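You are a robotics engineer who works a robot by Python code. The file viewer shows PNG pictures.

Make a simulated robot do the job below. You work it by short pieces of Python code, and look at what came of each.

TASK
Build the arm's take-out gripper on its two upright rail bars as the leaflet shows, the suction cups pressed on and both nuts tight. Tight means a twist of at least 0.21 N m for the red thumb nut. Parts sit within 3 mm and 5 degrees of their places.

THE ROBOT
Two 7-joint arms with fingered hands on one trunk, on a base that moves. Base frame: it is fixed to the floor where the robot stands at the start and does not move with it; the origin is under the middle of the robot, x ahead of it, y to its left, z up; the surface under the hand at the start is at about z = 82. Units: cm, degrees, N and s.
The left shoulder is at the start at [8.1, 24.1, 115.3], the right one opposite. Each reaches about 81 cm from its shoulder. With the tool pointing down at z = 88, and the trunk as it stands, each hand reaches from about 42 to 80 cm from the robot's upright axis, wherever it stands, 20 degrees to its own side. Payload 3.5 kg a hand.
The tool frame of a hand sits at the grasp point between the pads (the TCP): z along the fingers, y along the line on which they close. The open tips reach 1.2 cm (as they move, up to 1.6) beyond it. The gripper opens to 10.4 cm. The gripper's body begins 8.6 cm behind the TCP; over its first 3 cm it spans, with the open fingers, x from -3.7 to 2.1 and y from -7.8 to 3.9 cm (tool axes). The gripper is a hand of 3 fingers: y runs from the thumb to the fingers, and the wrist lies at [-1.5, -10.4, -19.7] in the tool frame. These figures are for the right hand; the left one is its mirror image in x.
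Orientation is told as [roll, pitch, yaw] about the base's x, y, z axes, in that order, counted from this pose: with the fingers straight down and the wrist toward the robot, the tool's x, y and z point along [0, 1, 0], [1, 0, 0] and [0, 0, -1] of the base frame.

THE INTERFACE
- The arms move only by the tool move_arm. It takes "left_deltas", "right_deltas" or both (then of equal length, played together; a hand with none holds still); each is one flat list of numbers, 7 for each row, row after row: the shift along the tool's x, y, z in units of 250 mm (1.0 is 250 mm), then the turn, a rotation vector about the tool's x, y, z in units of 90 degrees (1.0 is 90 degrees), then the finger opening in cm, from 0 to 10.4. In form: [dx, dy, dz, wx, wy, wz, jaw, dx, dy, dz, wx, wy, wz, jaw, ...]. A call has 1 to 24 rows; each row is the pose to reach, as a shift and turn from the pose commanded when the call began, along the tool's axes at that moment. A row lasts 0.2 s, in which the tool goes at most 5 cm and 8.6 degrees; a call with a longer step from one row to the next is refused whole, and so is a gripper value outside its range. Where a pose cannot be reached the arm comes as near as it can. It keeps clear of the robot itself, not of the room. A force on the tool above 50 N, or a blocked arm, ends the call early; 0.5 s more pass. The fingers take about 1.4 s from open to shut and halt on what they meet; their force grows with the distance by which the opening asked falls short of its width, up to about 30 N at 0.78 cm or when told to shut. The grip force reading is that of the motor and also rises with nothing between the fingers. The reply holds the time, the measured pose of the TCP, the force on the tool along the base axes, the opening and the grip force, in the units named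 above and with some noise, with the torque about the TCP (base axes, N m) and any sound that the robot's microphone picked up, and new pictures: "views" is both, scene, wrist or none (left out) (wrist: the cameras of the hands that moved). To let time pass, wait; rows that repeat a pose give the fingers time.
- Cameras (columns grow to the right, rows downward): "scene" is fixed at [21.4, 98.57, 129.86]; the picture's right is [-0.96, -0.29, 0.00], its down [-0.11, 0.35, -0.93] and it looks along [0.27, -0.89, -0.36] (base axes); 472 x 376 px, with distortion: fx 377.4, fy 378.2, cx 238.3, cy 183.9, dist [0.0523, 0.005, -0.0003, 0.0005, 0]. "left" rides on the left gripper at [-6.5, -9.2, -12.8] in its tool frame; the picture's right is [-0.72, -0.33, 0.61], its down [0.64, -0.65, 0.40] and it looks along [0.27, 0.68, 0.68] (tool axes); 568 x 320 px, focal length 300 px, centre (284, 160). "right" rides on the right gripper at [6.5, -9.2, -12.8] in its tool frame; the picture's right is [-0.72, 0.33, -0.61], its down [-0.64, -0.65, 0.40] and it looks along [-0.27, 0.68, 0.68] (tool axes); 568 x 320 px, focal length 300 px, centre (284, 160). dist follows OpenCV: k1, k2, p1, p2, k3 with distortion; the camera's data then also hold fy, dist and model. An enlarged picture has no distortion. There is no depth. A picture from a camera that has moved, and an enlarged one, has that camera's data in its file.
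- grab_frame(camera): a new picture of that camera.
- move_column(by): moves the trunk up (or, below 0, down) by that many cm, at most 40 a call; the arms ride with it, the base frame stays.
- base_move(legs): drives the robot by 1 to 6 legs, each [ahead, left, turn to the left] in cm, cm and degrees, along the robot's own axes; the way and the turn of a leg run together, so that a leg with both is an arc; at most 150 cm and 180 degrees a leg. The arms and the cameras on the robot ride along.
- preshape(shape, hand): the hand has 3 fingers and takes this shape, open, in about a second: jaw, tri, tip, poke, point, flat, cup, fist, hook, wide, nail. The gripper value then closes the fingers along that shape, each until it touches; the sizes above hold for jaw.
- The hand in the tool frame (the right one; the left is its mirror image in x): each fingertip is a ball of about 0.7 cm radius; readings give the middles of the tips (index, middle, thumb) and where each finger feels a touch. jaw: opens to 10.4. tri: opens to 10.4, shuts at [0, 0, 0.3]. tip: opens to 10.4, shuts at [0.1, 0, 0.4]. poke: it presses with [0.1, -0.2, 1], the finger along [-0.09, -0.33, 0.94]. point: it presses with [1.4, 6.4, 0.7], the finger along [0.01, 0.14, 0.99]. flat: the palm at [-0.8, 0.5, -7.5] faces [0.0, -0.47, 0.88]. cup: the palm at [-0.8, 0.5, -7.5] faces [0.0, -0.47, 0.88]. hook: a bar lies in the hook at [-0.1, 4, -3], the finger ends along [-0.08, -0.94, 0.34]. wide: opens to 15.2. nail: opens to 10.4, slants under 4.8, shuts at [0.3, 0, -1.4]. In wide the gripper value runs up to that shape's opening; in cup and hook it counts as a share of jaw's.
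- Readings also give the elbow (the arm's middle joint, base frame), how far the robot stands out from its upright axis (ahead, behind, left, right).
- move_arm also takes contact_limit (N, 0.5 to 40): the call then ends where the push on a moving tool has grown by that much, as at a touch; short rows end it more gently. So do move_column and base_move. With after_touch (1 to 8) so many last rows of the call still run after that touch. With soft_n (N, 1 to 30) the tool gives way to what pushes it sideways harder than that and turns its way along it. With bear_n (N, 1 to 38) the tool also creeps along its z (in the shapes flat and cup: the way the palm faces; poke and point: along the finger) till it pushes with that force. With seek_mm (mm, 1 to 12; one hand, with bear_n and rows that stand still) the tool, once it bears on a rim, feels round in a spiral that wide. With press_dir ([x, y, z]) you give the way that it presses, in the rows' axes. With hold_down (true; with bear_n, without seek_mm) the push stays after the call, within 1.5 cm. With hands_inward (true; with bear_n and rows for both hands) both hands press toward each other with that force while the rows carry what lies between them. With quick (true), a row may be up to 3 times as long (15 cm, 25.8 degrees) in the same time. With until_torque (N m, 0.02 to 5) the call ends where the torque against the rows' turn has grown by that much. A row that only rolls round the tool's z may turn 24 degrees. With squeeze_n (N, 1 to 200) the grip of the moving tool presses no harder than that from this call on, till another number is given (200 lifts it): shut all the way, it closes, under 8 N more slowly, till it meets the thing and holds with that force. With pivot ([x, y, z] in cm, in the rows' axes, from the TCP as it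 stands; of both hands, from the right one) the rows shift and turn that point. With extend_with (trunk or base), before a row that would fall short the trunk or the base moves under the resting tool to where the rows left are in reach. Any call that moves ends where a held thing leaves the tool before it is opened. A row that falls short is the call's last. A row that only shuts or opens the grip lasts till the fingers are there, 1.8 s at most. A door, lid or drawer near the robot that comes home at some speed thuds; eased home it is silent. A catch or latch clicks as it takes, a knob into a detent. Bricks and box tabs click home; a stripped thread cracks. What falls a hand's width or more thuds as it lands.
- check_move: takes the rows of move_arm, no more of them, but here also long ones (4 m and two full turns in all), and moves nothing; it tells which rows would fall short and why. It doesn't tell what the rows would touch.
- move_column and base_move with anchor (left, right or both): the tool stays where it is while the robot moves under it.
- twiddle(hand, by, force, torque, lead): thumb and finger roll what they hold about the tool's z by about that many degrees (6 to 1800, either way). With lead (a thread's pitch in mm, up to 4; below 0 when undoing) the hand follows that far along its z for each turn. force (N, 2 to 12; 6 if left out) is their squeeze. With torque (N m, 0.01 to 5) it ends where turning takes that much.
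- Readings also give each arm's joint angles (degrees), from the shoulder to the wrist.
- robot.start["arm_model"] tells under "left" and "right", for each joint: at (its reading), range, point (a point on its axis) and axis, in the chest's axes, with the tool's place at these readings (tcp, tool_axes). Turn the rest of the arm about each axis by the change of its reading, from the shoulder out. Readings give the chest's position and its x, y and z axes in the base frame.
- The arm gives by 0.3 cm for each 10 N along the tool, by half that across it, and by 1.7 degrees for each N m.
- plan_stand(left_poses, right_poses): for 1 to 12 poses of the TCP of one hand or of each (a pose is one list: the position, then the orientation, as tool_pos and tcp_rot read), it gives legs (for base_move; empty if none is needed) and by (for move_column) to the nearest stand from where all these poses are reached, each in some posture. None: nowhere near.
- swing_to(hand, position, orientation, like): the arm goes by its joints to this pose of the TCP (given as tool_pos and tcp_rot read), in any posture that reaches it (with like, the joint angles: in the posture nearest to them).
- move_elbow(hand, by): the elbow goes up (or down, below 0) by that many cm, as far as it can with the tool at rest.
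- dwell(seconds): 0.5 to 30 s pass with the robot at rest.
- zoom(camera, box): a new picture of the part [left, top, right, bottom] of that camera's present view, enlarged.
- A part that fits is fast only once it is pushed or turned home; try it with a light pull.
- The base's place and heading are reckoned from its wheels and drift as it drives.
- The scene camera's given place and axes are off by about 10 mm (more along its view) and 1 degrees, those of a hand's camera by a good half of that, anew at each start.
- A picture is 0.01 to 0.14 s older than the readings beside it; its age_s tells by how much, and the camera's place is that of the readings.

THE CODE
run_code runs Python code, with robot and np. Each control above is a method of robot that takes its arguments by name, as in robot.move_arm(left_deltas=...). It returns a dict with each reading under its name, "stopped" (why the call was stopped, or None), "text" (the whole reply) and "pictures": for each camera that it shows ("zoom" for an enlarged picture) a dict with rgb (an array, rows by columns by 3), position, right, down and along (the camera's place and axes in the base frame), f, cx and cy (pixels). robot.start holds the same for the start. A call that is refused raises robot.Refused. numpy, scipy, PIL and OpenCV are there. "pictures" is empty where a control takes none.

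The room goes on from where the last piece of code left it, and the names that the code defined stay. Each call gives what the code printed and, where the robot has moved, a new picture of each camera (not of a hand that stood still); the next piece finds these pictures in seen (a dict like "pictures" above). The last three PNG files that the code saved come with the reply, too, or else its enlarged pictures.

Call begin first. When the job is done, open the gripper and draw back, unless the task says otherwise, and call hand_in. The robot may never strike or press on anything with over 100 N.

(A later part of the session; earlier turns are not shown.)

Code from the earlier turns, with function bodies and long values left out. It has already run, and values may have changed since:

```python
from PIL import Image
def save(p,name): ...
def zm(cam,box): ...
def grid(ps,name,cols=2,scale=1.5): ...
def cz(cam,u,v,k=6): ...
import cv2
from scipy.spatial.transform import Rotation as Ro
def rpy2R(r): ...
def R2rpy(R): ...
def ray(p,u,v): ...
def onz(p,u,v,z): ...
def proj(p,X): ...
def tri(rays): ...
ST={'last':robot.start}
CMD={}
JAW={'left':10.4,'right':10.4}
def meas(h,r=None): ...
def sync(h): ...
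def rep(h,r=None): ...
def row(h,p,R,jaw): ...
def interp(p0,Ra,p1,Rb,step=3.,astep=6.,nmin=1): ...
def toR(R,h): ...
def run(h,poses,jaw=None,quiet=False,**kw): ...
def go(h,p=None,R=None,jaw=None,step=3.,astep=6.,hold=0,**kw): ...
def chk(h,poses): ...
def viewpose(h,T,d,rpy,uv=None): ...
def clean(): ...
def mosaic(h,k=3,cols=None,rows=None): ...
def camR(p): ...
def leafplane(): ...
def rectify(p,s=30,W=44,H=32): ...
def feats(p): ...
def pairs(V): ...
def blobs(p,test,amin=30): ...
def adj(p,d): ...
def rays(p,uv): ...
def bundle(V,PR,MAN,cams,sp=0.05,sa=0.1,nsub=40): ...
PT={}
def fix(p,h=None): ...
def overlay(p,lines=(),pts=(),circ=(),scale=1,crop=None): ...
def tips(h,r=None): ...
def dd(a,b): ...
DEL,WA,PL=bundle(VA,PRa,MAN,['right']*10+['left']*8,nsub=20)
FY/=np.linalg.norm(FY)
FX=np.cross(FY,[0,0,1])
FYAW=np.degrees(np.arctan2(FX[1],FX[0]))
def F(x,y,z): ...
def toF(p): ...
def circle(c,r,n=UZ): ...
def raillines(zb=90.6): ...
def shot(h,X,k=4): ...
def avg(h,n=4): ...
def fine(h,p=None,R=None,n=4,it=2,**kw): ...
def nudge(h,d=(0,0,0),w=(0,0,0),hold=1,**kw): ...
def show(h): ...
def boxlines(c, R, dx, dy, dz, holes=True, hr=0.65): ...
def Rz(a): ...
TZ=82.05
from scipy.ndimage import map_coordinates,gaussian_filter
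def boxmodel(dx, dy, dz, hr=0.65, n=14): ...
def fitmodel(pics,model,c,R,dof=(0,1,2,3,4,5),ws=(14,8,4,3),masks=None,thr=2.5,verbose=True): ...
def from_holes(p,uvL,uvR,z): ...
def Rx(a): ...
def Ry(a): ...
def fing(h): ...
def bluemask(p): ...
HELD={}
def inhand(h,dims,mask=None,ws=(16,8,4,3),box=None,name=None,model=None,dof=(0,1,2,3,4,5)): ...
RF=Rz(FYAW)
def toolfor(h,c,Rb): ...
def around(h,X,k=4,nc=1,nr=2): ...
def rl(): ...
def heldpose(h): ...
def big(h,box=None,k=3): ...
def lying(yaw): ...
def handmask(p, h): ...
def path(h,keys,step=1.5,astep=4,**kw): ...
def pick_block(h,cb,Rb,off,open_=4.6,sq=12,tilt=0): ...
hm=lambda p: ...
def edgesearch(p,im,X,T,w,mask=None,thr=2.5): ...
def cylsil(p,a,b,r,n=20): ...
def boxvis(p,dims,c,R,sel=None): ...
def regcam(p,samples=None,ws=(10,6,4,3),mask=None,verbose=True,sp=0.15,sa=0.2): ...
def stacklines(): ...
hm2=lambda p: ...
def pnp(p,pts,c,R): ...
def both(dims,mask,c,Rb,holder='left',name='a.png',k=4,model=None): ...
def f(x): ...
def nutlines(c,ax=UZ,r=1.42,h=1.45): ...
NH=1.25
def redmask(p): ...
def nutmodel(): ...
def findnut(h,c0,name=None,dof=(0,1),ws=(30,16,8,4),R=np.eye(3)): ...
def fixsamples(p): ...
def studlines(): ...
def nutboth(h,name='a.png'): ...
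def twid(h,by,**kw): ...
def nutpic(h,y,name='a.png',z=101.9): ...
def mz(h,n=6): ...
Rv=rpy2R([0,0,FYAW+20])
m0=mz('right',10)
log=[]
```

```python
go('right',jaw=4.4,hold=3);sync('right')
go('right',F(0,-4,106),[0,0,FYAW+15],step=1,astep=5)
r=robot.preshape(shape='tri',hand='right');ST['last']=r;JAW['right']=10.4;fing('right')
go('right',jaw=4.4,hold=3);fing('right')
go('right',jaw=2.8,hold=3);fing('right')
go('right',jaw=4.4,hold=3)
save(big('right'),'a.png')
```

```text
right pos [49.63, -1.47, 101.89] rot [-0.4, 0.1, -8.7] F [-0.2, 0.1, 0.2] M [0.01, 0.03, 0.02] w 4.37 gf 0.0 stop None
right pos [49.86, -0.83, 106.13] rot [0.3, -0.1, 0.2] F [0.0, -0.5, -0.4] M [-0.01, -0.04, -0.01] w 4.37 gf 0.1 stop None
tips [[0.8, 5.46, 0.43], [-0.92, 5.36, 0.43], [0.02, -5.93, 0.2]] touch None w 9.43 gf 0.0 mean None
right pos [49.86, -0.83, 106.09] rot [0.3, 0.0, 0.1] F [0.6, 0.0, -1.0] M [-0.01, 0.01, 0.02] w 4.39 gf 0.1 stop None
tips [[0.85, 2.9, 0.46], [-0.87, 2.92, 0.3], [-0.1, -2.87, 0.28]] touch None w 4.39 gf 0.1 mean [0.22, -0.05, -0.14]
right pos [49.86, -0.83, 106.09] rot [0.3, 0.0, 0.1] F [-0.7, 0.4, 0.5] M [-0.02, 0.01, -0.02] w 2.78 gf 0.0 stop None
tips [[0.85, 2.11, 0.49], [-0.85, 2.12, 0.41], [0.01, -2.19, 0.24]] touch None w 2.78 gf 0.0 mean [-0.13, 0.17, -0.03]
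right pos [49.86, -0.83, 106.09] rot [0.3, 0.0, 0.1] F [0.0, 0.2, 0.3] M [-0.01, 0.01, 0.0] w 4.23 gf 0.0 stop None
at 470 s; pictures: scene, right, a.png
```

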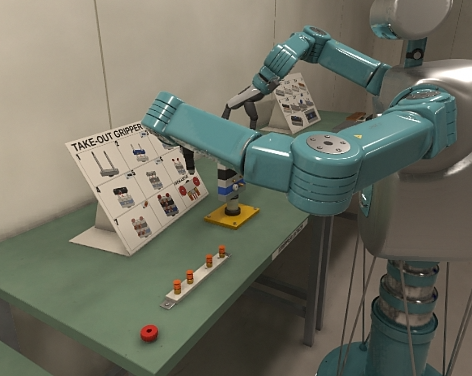

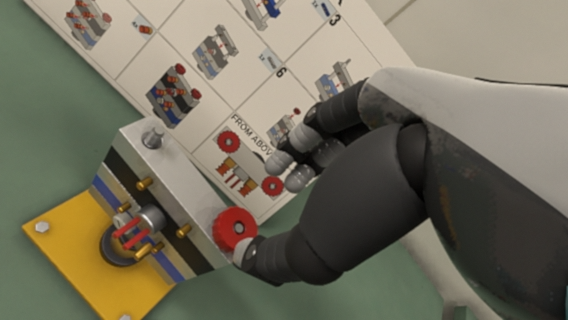

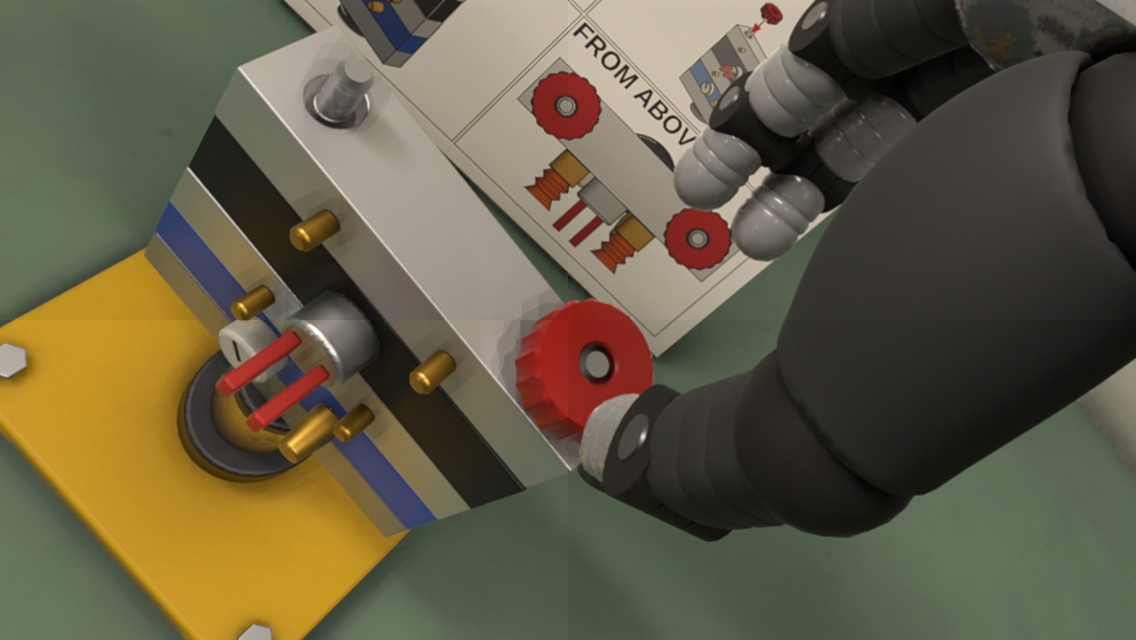

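```python
def tighten(h,y,target=0.28,sq=20,yaw0=15,maxn=14):
    Rv=rpy2R([0,0,FYAW+yaw0]);ax=F(0,y,101.93)
    pt=ax-Rv@[0,0.08,0]
    go(h,pt+[0,0,2],Rv,step=1,astep=6,jaw=4.4,quiet=True);fine(h,n=1,it=1)
    r=go(h,pt,step=0.3,contact_limit=3)
    if r['stopped']: return
    avg(h,8);F0=ST['F'].copy();m0=ST['M'][2];print('zero',F0,m0)
    go(h,jaw=0,hold=5,squeeze_n=sq);fing(h)
    return turn(h,y,F0,m0,target,maxn)
def turn(h,y,F0,m0,target,maxn):
    ax=F(0,y,101.93);f=np.zeros(3)
    for i in range(maxn):
        n=4;avg(h,n);f=ST['F']-F0;r_=(meas(h)[0]-ax)/100;m=ST['M'][2]-m0+np.cross(r_,f)[2]
        if m>target-0.04:
            avg(h,12);f=ST['F']-F0;m=ST['M'][2]-m0+np.cross(r_,f)[2]
        print(i,'torque',round(m,3),'F',f,ST['last'][h+'_tcp_rot'][2],ST['last'][h+'_fingertips'],ST['last'][h+'_gripper_force'])
        if m>target: break
        d=np.clip(0.025*f,-0.08,0.08)*(np.abs(f)>0.8)
        r=nudge(h,d,w=(0,0,-2.5 if m<target-0.06 else -1.5),hold=1)
        ex=[l for l in r['text'].split('\n') if not l.startswith(('left','right','trunk','robot x','stands','chest','clock'))]
        if ex: print(ex)
        if r['stopped']: break
    return F0,m0
Z_=tighten('right',-4)
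save(big('right'),'a.png')
```

```text
fine err [-0.05 -0.02  0.02] [ 0.3   0.   -0.09] sd [0. 0. 0.] F [ 0.2 -0.6  0. ]
right pos [49.55, -1.08, 102.04] rot [0.3, 0.0, 0.8] F [1.6, -0.4, 0.4] M [-0.04, 0.0, 0.0] w 4.23 gf 0.0 stop None
zero [-0.02 -0.11 -0.39] -0.0024999999999999996
right pos [49.57, -1.11, 102.03] rot [0.4, -0.1, 0.8] F [-0.3, -0.1, 0.0] M [0.02, 0.0, 0.03] w 2.46 gf 13.8 stop None
tips [[0.86, 1.95, 0.39], [-0.99, 1.81, 0.33], [0.02, -1.63, 0.19]] touch [[0.83, 1.66, 0.35], [-0.67, 1.45, 0.33], [0.06, -1.2, 0.15]] w 2.46 gf 13.8 mean [0.49, -0.24, 0.25]
0 torque 0.01 F [0.8  0.19 0.71] 0.8 [[0.86, 1.95, 0.39], [-0.99, 1.81, 0.33], [0.02, -1.63, 0.19]] 14.2
1 torque 0.04 F [-0.05  0.16  0.11] -1.8 [[0.86, 1.95, 0.39], [-0.88, 1.94, 0.41], [-0.06, -1.81, 0.28]] 13.9
2 torque 0.074 F [ 0.2  -0.71  0.04] -4.1 [[0.81, 1.99, 0.39], [-0.89, 1.82, 0.33], [-0.1, -1.76, 0.22]] 20.3
3 torque 0.134 F [-0.03 -0.74  0.21] -6.4 [[0.83, 1.93, 0.43], [-0.82, 1.72, 0.24], [-0.1, -1.76, 0.22]] 20.3
4 torque 0.196 F [-0.32 -1.59  0.34] -8.9 [[0.9, 1.95, 0.39], [-0.82, 1.72, 0.24], [-0.1, -1.76, 0.22]] 20.4
5 torque 0.215 F [-2.02 -2.91  0.61] -11.3 [[0.95, 1.93, 0.29], [-0.88, 1.57, 0.28], [0.06, -1.65, 0.14]] 20.1
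6 torque 0.204 F [-1.93 -3.64  0.99] -13.7 [[0.97, 1.98, 0.37], [-0.92, 1.71, 0.3], [0.17, -1.77, 0.22]] 20.5
7 torque 0.155 F [-0.88  0.31 -0.19] -16.5 [[0.97, 1.98, 0.37], [-0.9, 1.58, 0.36], [0.15, -1.7, 0.15]] 20.2
8 torque 0.177 F [0.   1.01 0.36] -18.8 [[0.97, 1.98, 0.37], [-0.9, 1.58, 0.36], [0.03, -1.69, 0.19]] 20.3
9 torque 0.2 F [ 0.    1.31 -0.09] -21.6 [[0.97, 1.98, 0.37], [-0.88, 1.63, 0.36], [-0.07, -1.67, 0.17]] 19.7
10 torque 0.207 F [-0.72  0.41  0.46] -23.7 [[0.97, 1.98, 0.37], [-1.02, 1.64, 0.31], [0.02, -1.68, 0.18]] 19.8
11 torque 0.201 F [-0.47 -0.11  0.16] -26.7 [[0.97, 1.98, 0.37], [-0.83, 1.64, 0.25], [0.02, -1.68, 0.18]] 19.8
12 torque 0.238 F [-0.47  0.39  0.84] -28.7 [[0.97, 1.98, 0.37], [-0.94, 1.59, 0.38], [0.02, -1.68, 0.18]] 20.1
13 torque 0.225 F [-2.62  1.36  0.44] -30.1 [[0.97, 1.98, 0.37], [-0.92, 1.62, 0.32], [-0.04, -1.78, 0.31]] 20.1
at 518 s; pictures: scene, right, a.png
```

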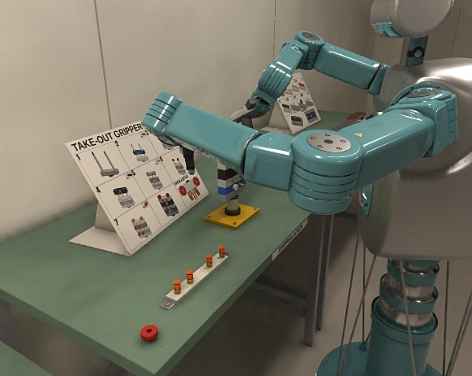

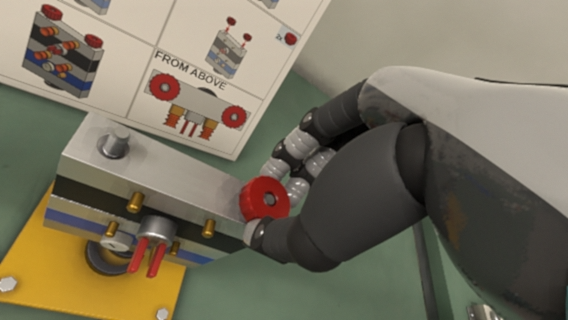

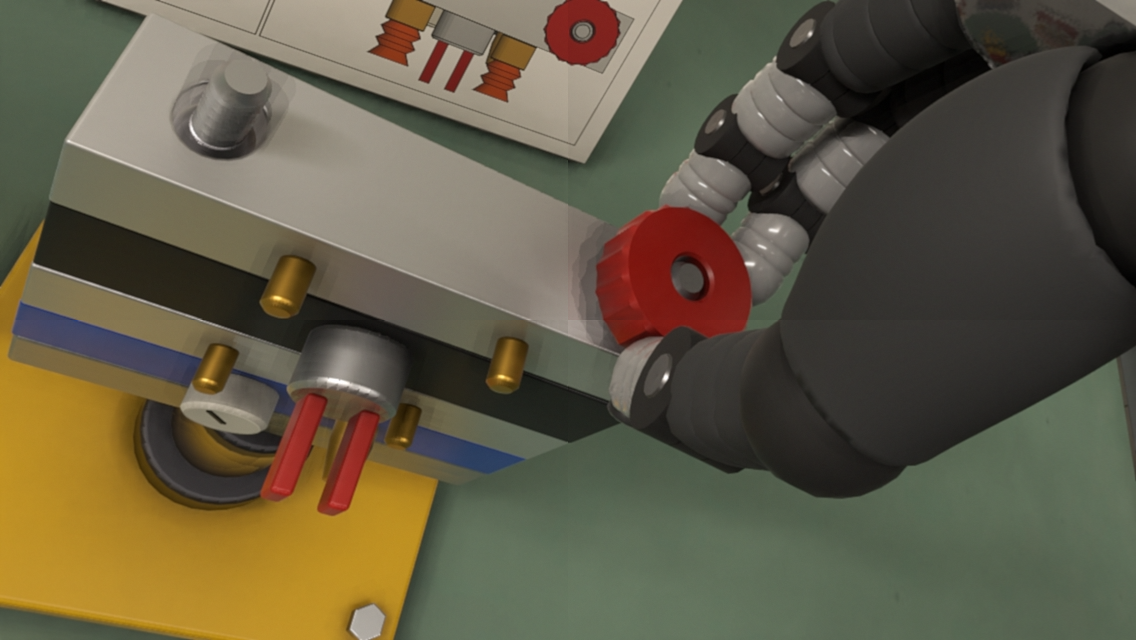

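```python
def ridge(o,y,k=6):
    q=around(o,F(0,y,101.5),k,1,1);return q
def unwrap(q,y,r=1.43,zs=np.linspace(101.25,101.85,13),angs=np.arange(0,360,0.5)):
    X=np.array([[F(r*np.cos(np.radians(a)),y+r*np.sin(np.radians(a)),z) for a in angs] for z in zs])
    u=proj(q,X.reshape(-1,3)).reshape(len(zs),len(angs),2).astype(np.float32)-0.5
    return cv2.remap(np.asarray(q['rgb']).astype(np.uint8),u[...,0],u[...,1],cv2.INTER_LINEAR)
ims=[];F0,m0=Z_
for i in range(4):
    ims.append(ridge('left',-4))
    if i<3:
        nudge('right',w=(0,0,-3),hold=1);avg('right',10);print(round(ST['M'][2]-m0,3),ST['F']-F0,ST['last']['right_tcp_rot'])
grid(ims,'a.png',2,1.4)
U=np.vstack([cv2.resize(unwrap(q,-4,angs=np.arange(40,170,0.25)),None,fx=2.5,fy=5) for q in ims]);Image.fromarray(np.clip(U*2.0,0,255).astype(np.uint8)).save('b.png')
```

```text
0.246 [-0.93 -0.56  0.7 ] [0.3, -0.4, -34.7]
0.128 [-3.64 -1.89  0.34] [0.2, -0.4, -37.9]
0.066 [-4.23 -1.72  0.38] [0.0, -0.3, -40.9]
at 535 s; pictures: scene, right, a.png, b.png
```

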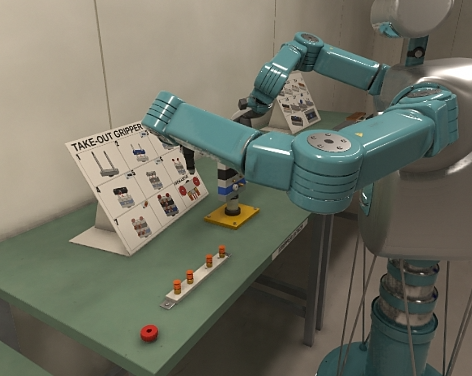

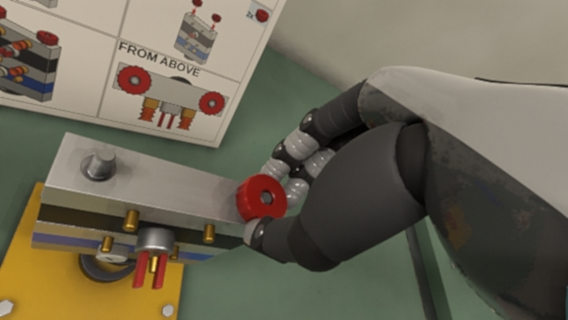

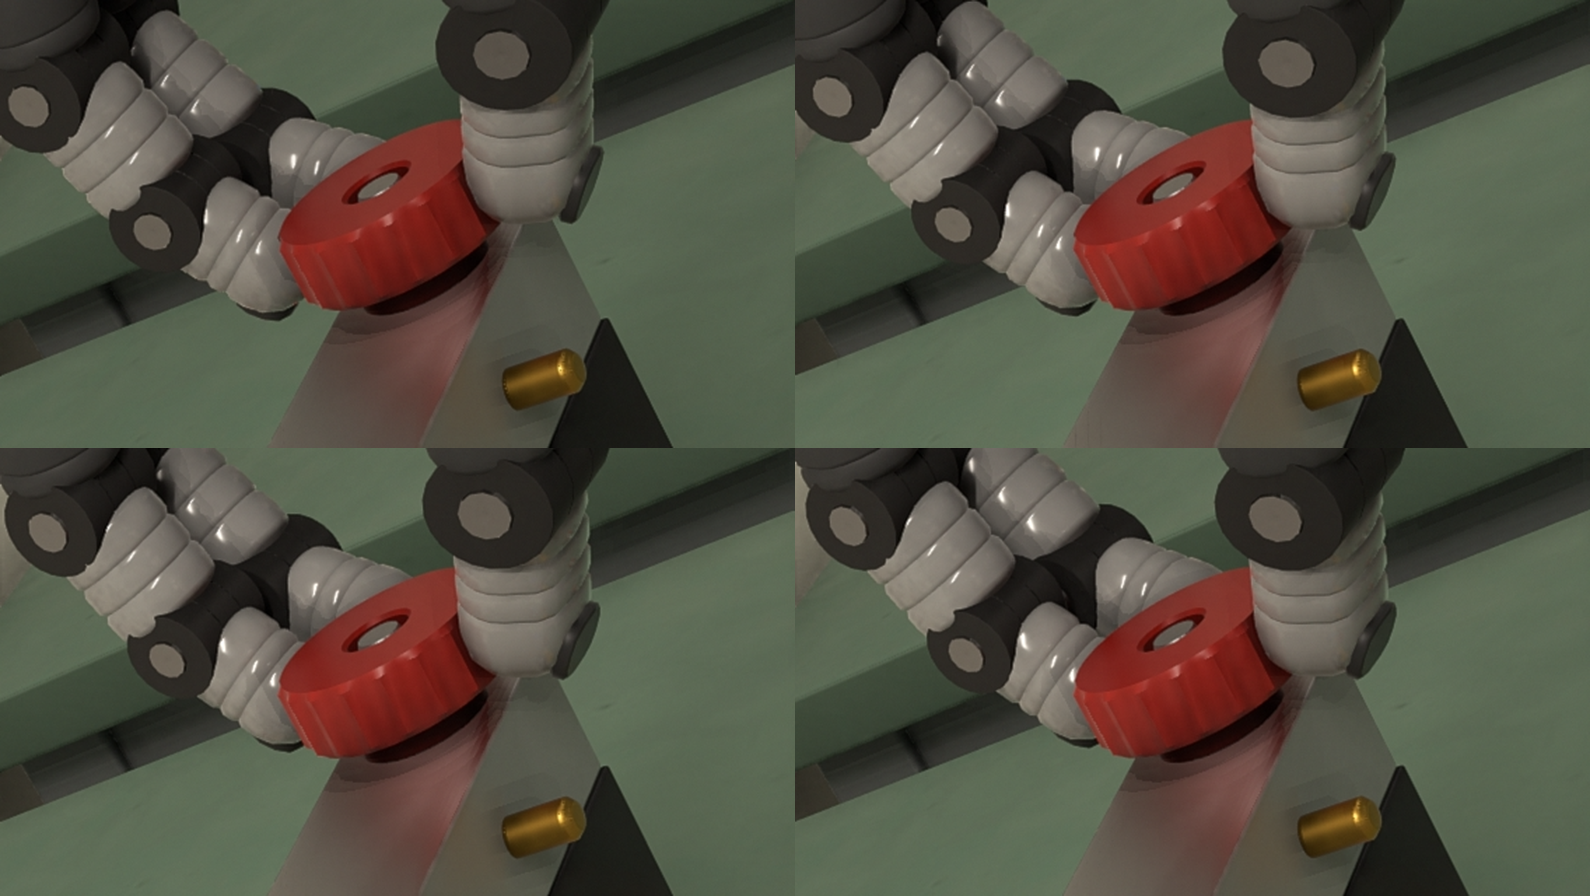

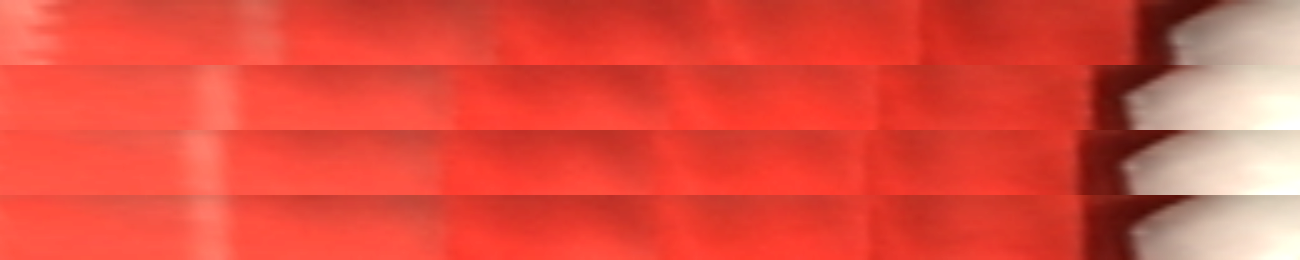

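```python
def prof(q,y,a0=50,a1=140):
    U=unwrap(q,y,angs=np.arange(a0,a1,0.25)).astype(float)[...,0].mean(0);g=np.gradient(gaussian_filter(U,3));return g-g.mean()
def shift(a,b,mx=36):
    cs=[np.corrcoef(a[mx:-mx],b[mx+s:len(b)-mx+s])[0,1] for s in range(-mx,mx+1)];i=int(np.argmax(cs));return (i-mx)*0.25,round(cs[i],2)
def turn(h,y,F0,m0,target,maxn,a=(50,140)):
    o='left' if h=='right' else 'right'
    ax=F(0,y,101.93);pr=None;tot=0
    for i in range(maxn):
        avg(h,8);f=ST['F']-F0;r_=(meas(h)[0]-ax)/100;m=ST['M'][2]-m0+np.cross(r_,f)[2]
        pn=prof(ridge(o,y),y,*a);s=shift(pr,pn) if pr is not None else (0,1);pr=pn;tot+=s[0]
        print(i,'torque',round(m,3),'F',f,'yaw',ST['last'][h+'_tcp_rot'][2],'gf',ST['last'][h+'_gripper_force'],'nut moved',s,tot)
        if m>target: break
        d=np.clip(0.02*f,-0.06,0.06)*(np.abs(f)>1)
        r=nudge(h,d,w=(0,0,-3 if m<target-0.08 else -2),hold=1)
        ex=[l for l in r['text'].split('\n') if not l.startswith(('left','right','trunk','robot x','stands','chest','clock'))]
        if ex: print(ex)
        if r['stopped']: break
    return F0,m0
go('right',jaw=4.4,hold=3);sync('right')
Z_=tighten('right',-4,target=0.29,sq=29,yaw0=15,maxn=14)
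```

```text
right pos [49.21, -1.39, 101.88] rot [0.2, -0.3, -41.1] F [0.1, -0.6, 0.1] M [0.01, -0.01, -0.01] w 4.37 gf 0.1 stop None
fine err [0.04 0.02 0.16] [-0.1   0.2  -0.19] sd [0. 0. 0.] F [-0.3  0.8 -0.9]
right pos [49.68, -0.98, 101.98] rot [-0.1, 0.1, 0.6] F [0.1, 0.6, -0.1] M [-0.01, 0.01, 0.0] w 4.37 gf 0.1 stop None
zero [ 0.01 -0.27  0.18] 0.005
right pos [49.65, -0.94, 101.91] rot [-0.1, 0.1, 0.6] F [-1.9, 1.1, -0.6] M [0.01, -0.02, -0.02] w 2.16 gf 29.3 stop None
tips [[0.98, 1.59, 0.44], [-0.89, 1.73, 0.27], [0.06, -1.81, 0.18]] touch [[0.68, 1.46, 0.4], [-0.75, 1.37, 0.33], [0.0, -1.39, 0.22]] w 2.16 gf 29.3 mean [-0.13, 0.86, 0.09]
0 torque -0.029 F [-1.85  2.71 -0.19] yaw 0.6 gf 28.9 nut moved (0, 1) 0
1 torque -0.04 F [ 0.4   1.24 -0.14] yaw -1.9 gf 28.8 nut moved (0.0, np.float64(0.99)) 0.0
2 torque 0.07 F [ 1.24 -0.03  0.01] yaw -5.1 gf 28.7 nut moved (0.0, np.float64(0.76)) 0.0
3 torque 0.122 F [ 1.33  1.67 -0.02] yaw -7.9 gf 29.1 nut moved (-1.75, np.float64(0.87)) -1.75
4 torque 0.077 F [ 0.49  2.26 -0.25] yaw -10.8 gf 29.3 nut moved (0.5, np.float64(0.99)) -1.25
5 torque 0.147 F [ 2.35  4.11 -0.21] yaw -13.6 gf 28.5 nut moved (-0.5, np.float64(0.99)) -1.75
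6 torque 0.244 F [ 0.78  3.35 -0.53] yaw -16.6 gf 28.8 nut moved (-0.25, np.float64(1.0)) -2.0
7 torque 0.172 F [ 1.11 -0.79 -0.14] yaw -18.9 gf 29.6 nut moved (-3.0, np.float64(0.99)) -5.0
8 torque 0.244 F [ 0.19  0.47 -0.07] yaw -21.6 gf 29.1 nut moved (-0.5, np.float64(0.99)) -5.5
9 torque 0.264 F [ 0.66 -0.14 -0.19] yaw -23.6 gf 28.8 nut moved (-2.25, np.float64(0.99)) -7.75
10 torque 0.273 F [ 0.    0.5  -0.51] yaw -25.6 gf 29.2 nut moved (-0.75, np.float64(0.99)) -8.5
DEVIATION 0.63 0.5
clock: 600.1
left_tool_pos: [54.12, 24.67, 105.76]
left_tcp_rot: [-9.8, -25.1, -61.7]
left_contact_force: [1.1, 0.2, 0.2]
left_moment: [-0.01, -0.02, 0.01]
left_grip_width: 4.98
left_gripper_force: 0.0
left_shape: jaw
left_fingertips: [[-0.58, 3.19, 0.36], [1.15, 3.2, 0.39], [0.09, -3.37, 0.32]]
left_joint angles: [85.2, 63.1, -68.1, 86.2, 134.1, -59.9, -49.6]
left_elbow: [23.42, 49.86, 114.69]
right_tool_pos: [50.43, -0.91, 101.85]
right_tcp_rot: [0.0, -0.5, -28.2]
right_contact_force: [16.6, 0.5, -0.5]
right_moment: [-0.05, -0.02, 0.08]
right_grip_width: 1.47
right_gripper_force: 28.9
right_shape: tri
right_fingertips: [[0.8, 0.99, 0.16], [-1.07, 1.38, 0.21], [1.37, 0.48, -0.64]]
right_touch: [-, [-0.81, 0.87, 0.25], [1.0, 0.43, 0.12]]
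right_joint angles: [117.6, 6.0, -102.4, 97.6, 74.2, -95.2, 118.1]
right_elbow: [36.09, -24.1, 126.94]
right joints allow a turn about the tool's z of: [90.0, -190.0]
trunk travel left (down, up): [-27.1, 48.3]
robot x, y, heading: [0.3, 0.23, 0.1]
stands out: [58.8, 24.0, 56.4, 30.6]
chest position: [5.68, 0.04, 117.7]
chest axes: [[0.9881, -0.0001, -0.1539], [0.0001, 1.0, -0.0002], [0.1539, 0.0002, 0.9881]]
11 torque 0.058 F [15.26 -8.77  0.2 ] yaw -28.8 gf 29.3 nut moved (2.5, np.float64(0.93)) -6.0
['stopped in row 2 (right hand): the held thing left the tool; the commanded pose is now the measured one']
at 605 s; pictures: scene, right, 1175_zoom.png, 1186_zoom.png, 1197_zoom.png
```

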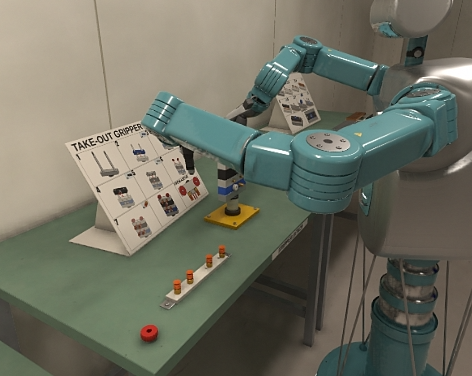

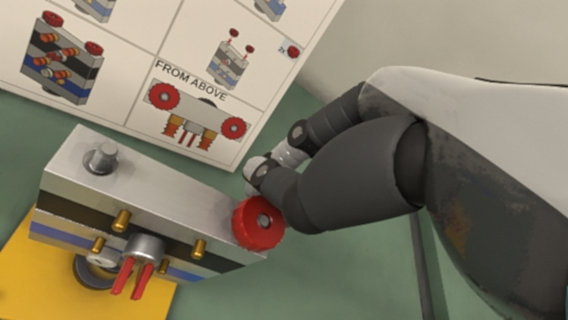

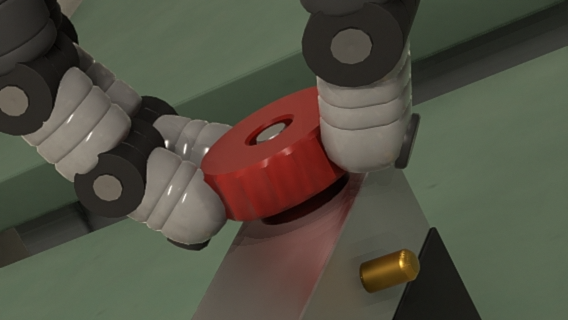

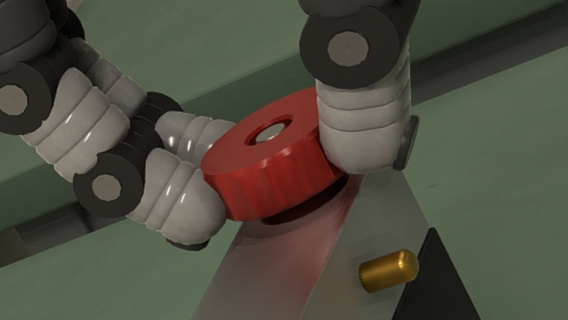

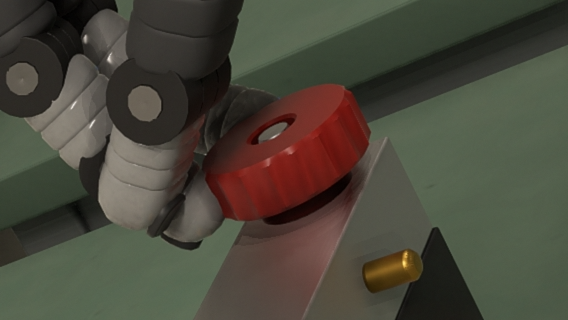

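```python
avg('right',2);rep('right');fing('right');sync('right')
p,R=CMD['right']
r=go('right',p+[0,0,3.5]+0.3*FX,step=0.3)
go('right',jaw=4.6,hold=3,squeeze_n=8)
go('right',F(0,-4,108),[0,0,FYAW])
c1=nutpic('right',-4,z=101.45)
```

```text
right pos [50.74, -1.77, 101.98] rot [-0.3, -1.0, -29.1] F [9.5, -6.2, -2.8] M [-0.02, -0.03, 0.0] w 0.0 gf 28.7 stop None
tips [[1.02, 0.58, 0.3], [-1.12, 0.2, 0.11], [1.71, 0.93, -0.54]] touch [None, [-0.71, -0.08, 0.23], None] w 0.0 gf 28.7 mean [9.13, -6.5, -2.92]
right pos [50.64, -1.5, 105.62] rot [-0.2, -0.8, -28.7] F [0.0, 0.4, 1.6] M [0.0, -0.02, 0.02] w 0.0 gf 29.1 stop None
right pos [50.63, -1.51, 105.59] rot [-0.2, -0.8, -28.7] F [-1.4, 0.5, -0.1] M [0.0, 0.02, -0.04] w 4.6 gf 0.1 stop None
DEVIATION 0.7 0.5
clock: 611.3
left_tool_pos: [54.07, 24.65, 105.78]
left_tcp_rot: [-9.7, -25.1, -61.8]
left_contact_force: [0.3, -0.4, 0.3]
left_moment: [-0.01, 0.01, 0.05]
left_grip_width: 4.98
left_gripper_force: 0.2
left_shape: jaw
left_fingertips: [[-0.58, 3.19, 0.36], [1.15, 3.2, 0.39], [0.09, -3.37, 0.32]]
left_joint angles: [85.6, 63.2, -68.0, 86.4, 134.1, -60.0, -49.3]
left_elbow: [23.46, 49.67, 114.55]
right_tool_pos: [49.27, -0.61, 108.01]
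right_tcp_rot: [-0.1, 0.1, -13.7]
right_contact_force: [0.7, 0.1, -0.2]
right_moment: [0.02, -0.01, 0.0]
right_grip_width: 4.6
right_gripper_force: 0.1
right_shape: tri
right_fingertips: [[0.89, 2.98, 0.44], [-0.84, 2.98, 0.39], [-0.07, -3.07, 0.31]]
right_joint angles: [123.5, 11.6, -96.3, 101.5, 77.4, -92.3, 102.3]
right_elbow: [34.71, -27.34, 129.71]
right joints allow a turn about the tool's z of: [90.0, -170.0]
trunk travel left (down, up): [-27.1, 48.3]
robot x, y, heading: [0.28, 0.23, 0.1]
stands out: [58.6, 24.0, 56.4, 32.5]
chest position: [5.63, -0.04, 117.38]
chest axes: [[0.988, 0.0, -0.1545], [0.0, 1.0, -0.0001], [0.1545, 0.0001, 0.988]]
right pos [49.27, -0.61, 108.01] rot [-0.1, 0.1, -13.7] F [0.7, 0.1, -0.2] M [0.02, -0.01, 0.0] w 4.6 gf 0.1 stop None
nut [  0.06  -3.99 101.47] [-0.05  0.54 -0.  ] top 102.1
at 611 s; pictures: scene, right, a.png
```

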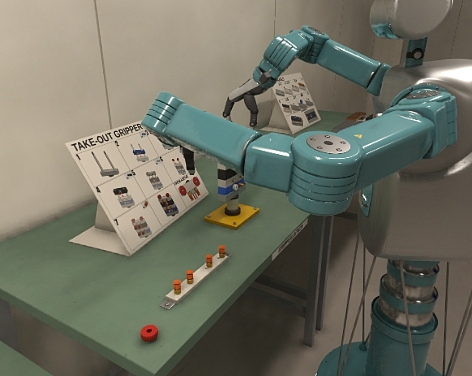

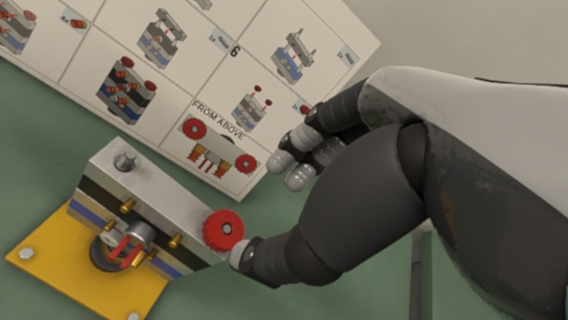

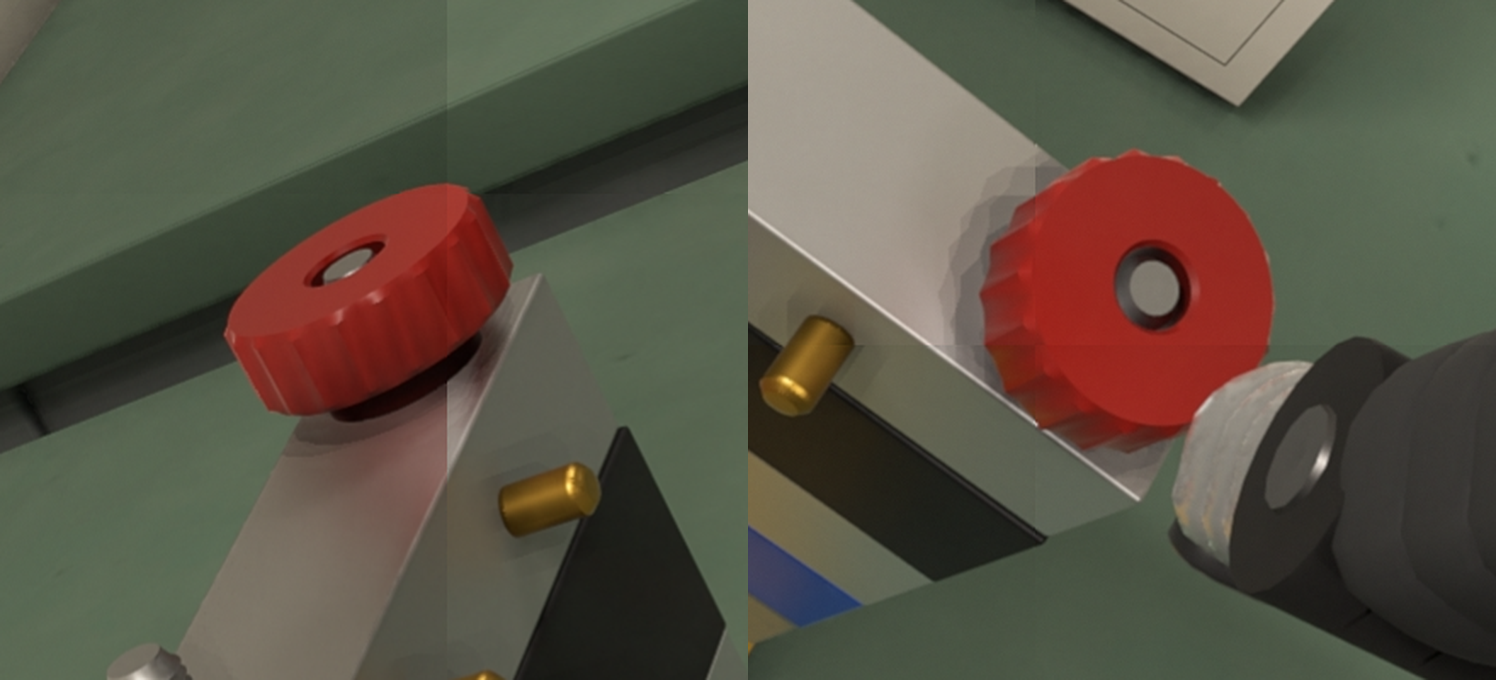

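```python
sync('right')
OBSR=viewpose('right',F(0,0,99),34,[10,-25,40],(170,110));print(toF(OBSR[0]),chk('right',[OBSR]).split('\n')[0])
go('right',[50,-14,108],[5,-10,15],step=3);go('right',*OBSR,step=2,astep=6)
sync('left')
N1=PT['nut1']
print(chk('left',[([50,45,100],[0,0,0]),([N1[0],N1[1],83.2],[0,0,10])]).split('\n')[0])
go('left',[50,45,100],[0,0,0],step=3,astep=6)
r=robot.preshape(shape='tip',hand='left');ST['last']=r;JAW['left']=10.4
go('left',jaw=4.6,hold=3);fing('left')
NH=1.2
cn=np.array([N1[0],N1[1],TZ+1.5-NH/2])
go('left',[cn[0],cn[1],87],[0,0,10],step=1.5,hold=1)
c1,_,q,im1=findnut('left',cn);print('tool',q['tool'][0],meas('left')[0])
c2,_=fitmodel([q,WA[16],WA[17]],nutmodel(),c1,np.eye(3),dof=(0,1,2),ws=(8,4))
grid([im1],'a.png',1,1.2)
```

```text
[  0.78 -19.86 104.69] every row is in reach
right pos [50.08, -14.0, 108.02] rot [5.3, -10.6, 14.7] F [0.0, -0.8, -0.6] M [0.02, 0.04, 0.03] w 4.6 gf 0.1 stop None
right pos [46.79, -16.72, 104.65] rot [10.2, -25.3, 39.6] F [0.6, -0.8, -0.1] M [0.02, -0.02, 0.0] w 4.6 gf 0.1 stop None
every row is in reach
left pos [50.1, 44.93, 100.06] rot [-0.2, -0.1, 0.1] F [0.1, -0.7, 0.6] M [0.02, 0.04, -0.01] w 4.98 gf 0.0 stop None
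left pos [50.11, 44.98, 100.09] rot [-0.2, -0.1, 0.0] F [0.8, 0.4, 0.3] M [0.0, -0.01, -0.03] w 4.64 gf 0.0 stop None
tips [[-0.05, 3.0, 0.38], [0.87, -0.48, -4.75], [0.11, -3.07, 0.35]] touch None w 4.64 gf 0.0 mean [0.01, -0.02, 0.01]
left pos [50.19, 53.33, 87.04] rot [0.0, 0.1, 9.8] F [-1.2, -0.1, 0.8] M [0.0, 0.0, 0.01] w 4.66 gf 0.1 stop None
fit n 78 med 0.09 c [50.34 53.4  82.95] rpy [0. 0. 0.]
tool [50.25 53.33 87.16] [50.19 53.33 87.04]
fit n 234 med 0.5 c [50.29 53.35 83.05] rpy [0. 0. 0.]
at 623 s; pictures: scene, right, left, a.png
```

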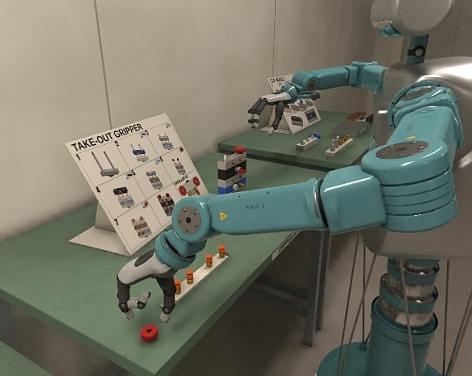

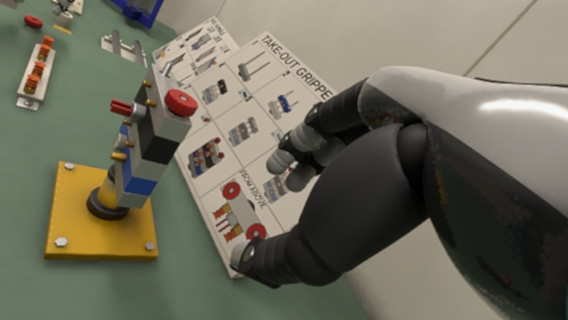

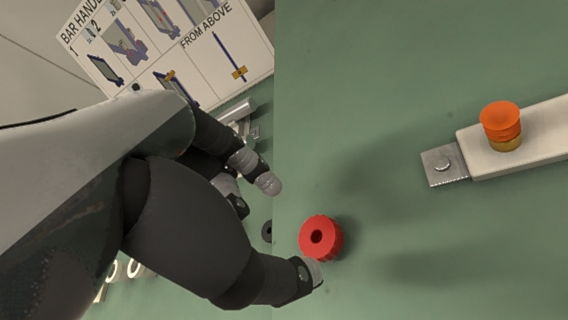

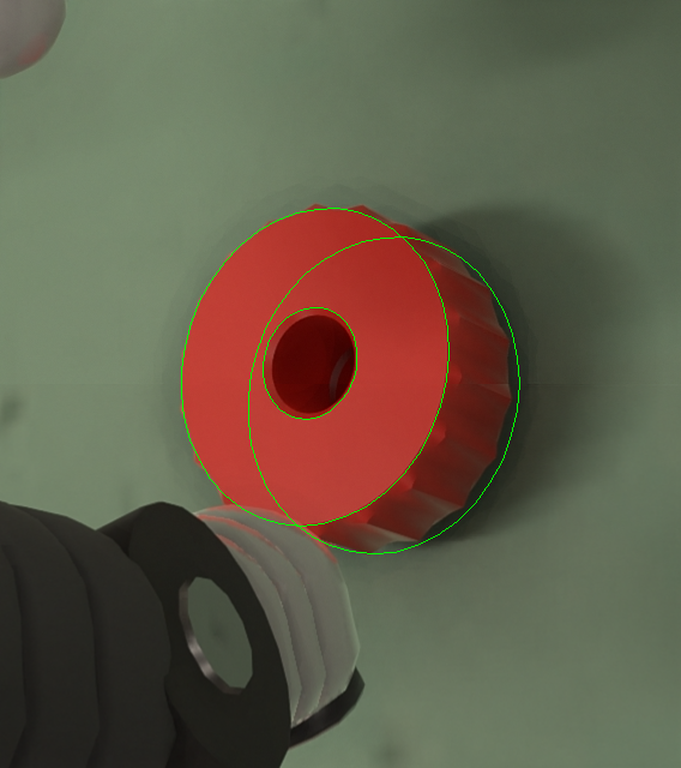

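```python
cn=np.array([50.31,53.37,82.98])
fine('left',[cn[0],cn[1],85.5],[0,0,10],n=1,it=1)
go('left',[cn[0],cn[1],83.3],step=0.3,contact_limit=2.5)
c2,_,q,im2=findnut('left',cn);t,R=q['tool'];d=R.T@(c2-t);print(d)
nudge('left',R@[d[0]*0.7,d[1]*0.5,0])
go('left',jaw=0,hold=3,squeeze_n=8);fing('left')
r=go('left',CMD['left'][0]+[0,0,1.2],step=0.3,hold=2);fing('left')
assert not r['stopped']
t,R=meas('left')
c,Rn,q,im=findnut('left',t+R@[0,0,0.35],dof=(0,1,2,3,4),ws=(30,16,8,4,3))
t,R=q['tool'];print(R.T@(c-t),R.T@Rn[:,2])
HELD['left']=(np.array([0.0,0.0,0.33]),R.T@Rn)
p,R=CMD['left'];go('left',[p[0],p[1],106],step=2)
Rv=rpy2R([0,0,FYAW])
pt=F(0,4,103.3)-Rv@HELD['left'][0]
go('left',pt+[0,0,2.4],Rv,step=2.5);go('left',pt,step=0.5,hold=2);fing('left')
c1,R1,q1,q2=nutboth('left')
```

```text
fine err [-0.01  0.01  0.05] [-0.02  0.1   0.3 ] sd [0. 0. 0.] F [0.1 0.3 0.9]
left pos [50.24, 53.36, 83.25] rot [-0.1, 0.2, 10.3] F [-0.1, 0.9, 0.4] M [0.01, -0.01, -0.03] w 4.66 gf 0.0 stop None
fit n 78 med 0.63 c [50.26 53.22 82.98] rpy [0. 0. 0.]
[0.02 0.05 0.33]
left pos [50.24, 53.37, 83.26] rot [0.2, 0.1, 10.1] F [-0.8, -0.6, 0.6] M [0.04, 0.0, -0.02] w 2.56 gf 8.3 stop None
tips [[-0.15, 1.99, 0.39], [0.87, -0.39, -5.68], [-0.02, -1.96, 0.22]] touch [[0.02, 1.48, 0.44], None, [-0.13, -1.41, 0.3]] w 2.56 gf 8.3 mean [-0.37, -0.01, 0.13]
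left pos [50.24, 53.43, 84.42] rot [0.1, 0.1, 10.1] F [-0.2, 0.2, 0.2] M [0.02, 0.02, -0.02] w 2.56 gf 7.6 stop None
tips [[-0.15, 1.99, 0.39], [0.9, -0.25, -5.9], [-0.02, -1.96, 0.22]] touch [[0.01, 1.46, 0.37], None, [-0.09, -1.39, 0.23]] w 2.56 gf 7.6 mean [0.04, -0.06, 0.03]
fit n 67 med 0.09 c [50.4  53.34 84.18] rpy [-1.02  0.47  0.01]
[0.1 0.2 0.4] [ 0.01  0.01 -1.  ]
left pos [50.19, 53.49, 105.99] rot [0.0, 0.0, 10.3] F [0.1, -0.3, -0.8] M [-0.01, 0.02, -0.02] w 2.56 gf 8.0 stop None
left pos [51.94, 6.71, 106.17] rot [-0.3, -0.1, -13.9] F [-0.6, 0.7, -0.1] M [0.04, -0.02, -0.02] w 2.56 gf 7.9 stop None
left pos [51.98, 6.67, 103.62] rot [-0.4, -0.2, -13.8] F [-0.9, -0.4, -0.4] M [0.04, 0.03, -0.03] w 2.4 gf 8.3 stop None
tips [[0.0, 1.91, 0.4], [0.9, -0.25, -5.9], [-0.04, -1.94, 0.3]] touch [[-0.08, 1.49, 0.37], None, [-0.08, -1.35, 0.33]] w 2.4 gf 8.3 mean [0.17, -0.18, 0.13]
reg [ 0.13 -0.08  0.31 -0.34  0.24 -0.23] n 236 med 0.77
reg [ 0.08 -0.07  0.12 -0.04 -0.27  0.15] n 272 med 0.53
[  0.48   4.11 102.98] [-1.45  0.98 -0.04]
[  0.34   4.01 103.18] [-1.47  1.79 -0.02]
at 640 s; pictures: scene, left, a.png
```

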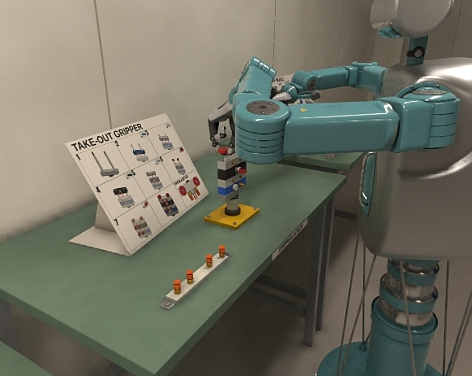

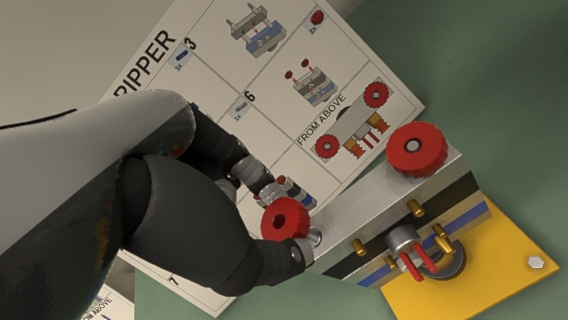

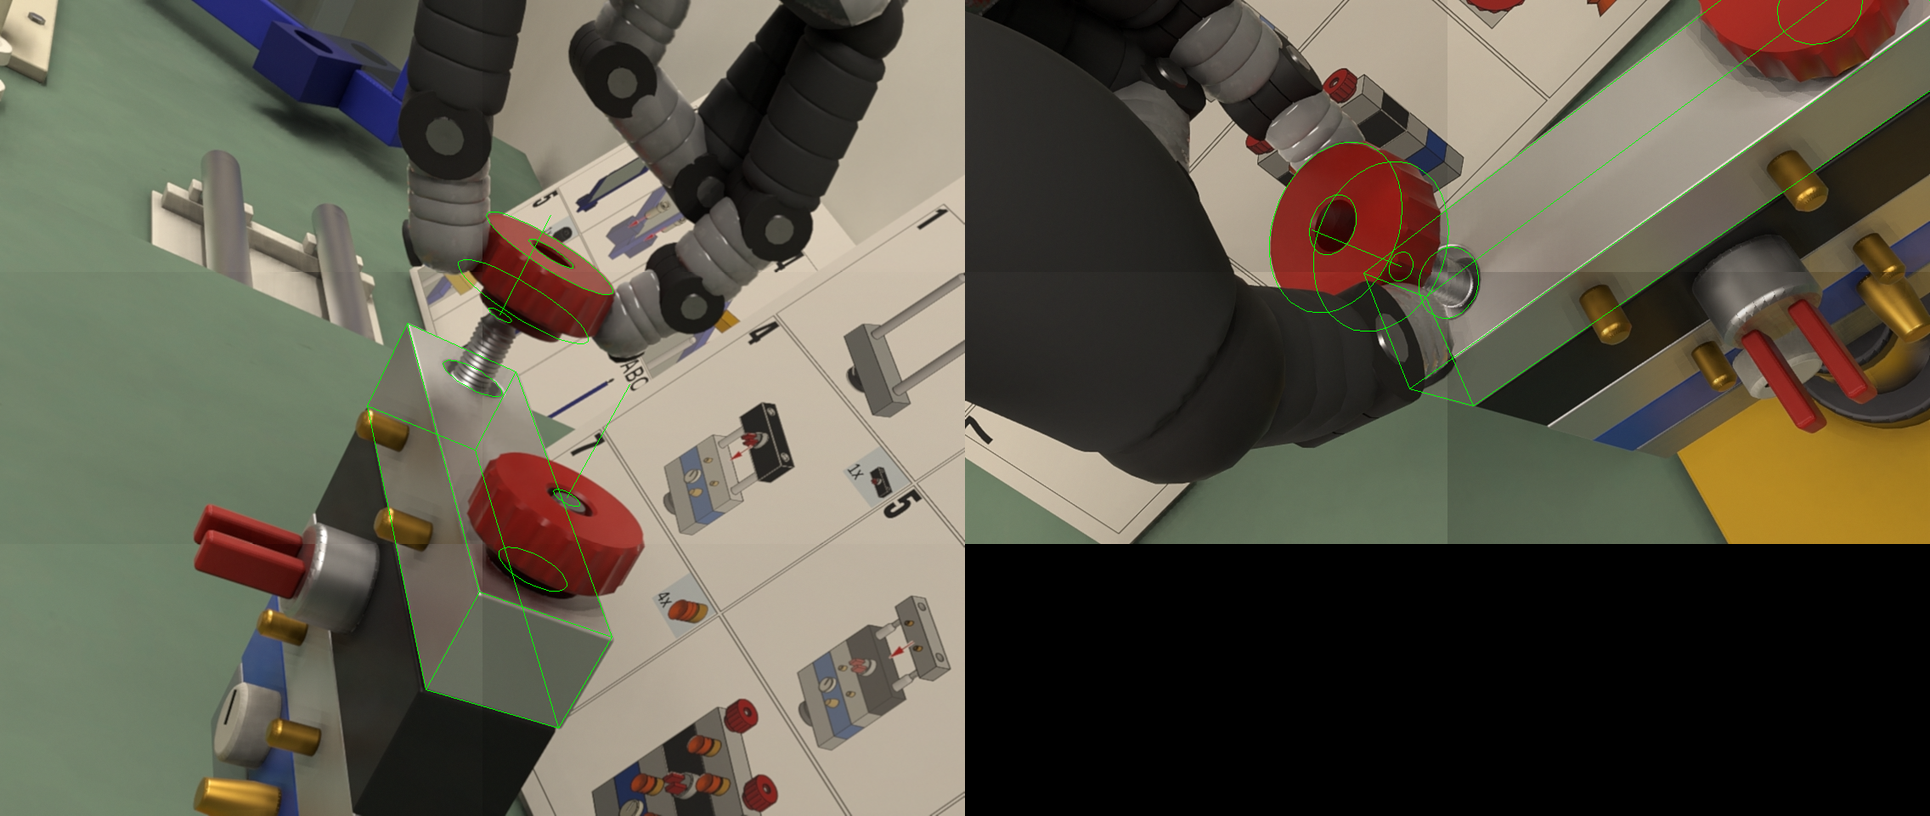

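```python
nudge('left',-0.28*FX,1.2*FX-1.2*FY)
c1,R1,q1,q2=nutboth('left')
e=toF(c1)-[0.06,4,0]
if np.linalg.norm(e[:2])>0.06: nudge('left',-e[0]*FX-e[1]*FY)
p,R=CMD['left']
r=go('left',p-[0,0,1.8],step=0.08,contact_limit=2)
avg('left',1);fing('left')
c1,R1,q1,q2=nutboth('left',name='b.png')
```

```text
reg [-0.02 -0.16 -0.02 -0.28  0.17 -0.21] n 228 med 0.52
reg [ 0.08 -0.07  0.09 -0.01 -0.24  0.12] n 277 med 0.55
[  0.04   3.96 103.32] [-0.31 -0.52 -0.01]
[  0.13   4.03 103.21] [ 0.36 -0.62 -0.  ]
left pos [51.69, 6.68, 102.31] rot [1.0, -1.5, -13.8] F [0.4, -1.1, -1.3] M [-0.03, 0.0, 0.01] w 2.36 gf 8.2 stop stopped in row 18 (left hand): the force on the tool changed by as much as was asked; the commanded pose now lies on the row's line, as far along as the tool got
tips [[0.0, 1.91, 0.4], [0.9, -0.25, -5.9], [-0.04, -1.94, 0.3]] touch [[-0.05, 1.55, 0.39], None, [0.02, -1.36, 0.27]] w 2.36 gf 8.3 mean [-0.62, -0.88, -1.64]
reg [ 0.08 -0.05  0.04 -0.18  0.01 -0.29] n 227 med 0.5
reg [ 0.02 -0.05  0.06  0.07 -0.12 -0.07] n 273 med 0.52
[  0.02   3.95 102.06] [-0.55  0.01 -0.  ]
[  0.09   3.99 101.98] [-0.2  -0.62 -0.  ]
at 646 s; pictures: scene, left, a.png, b.png
```

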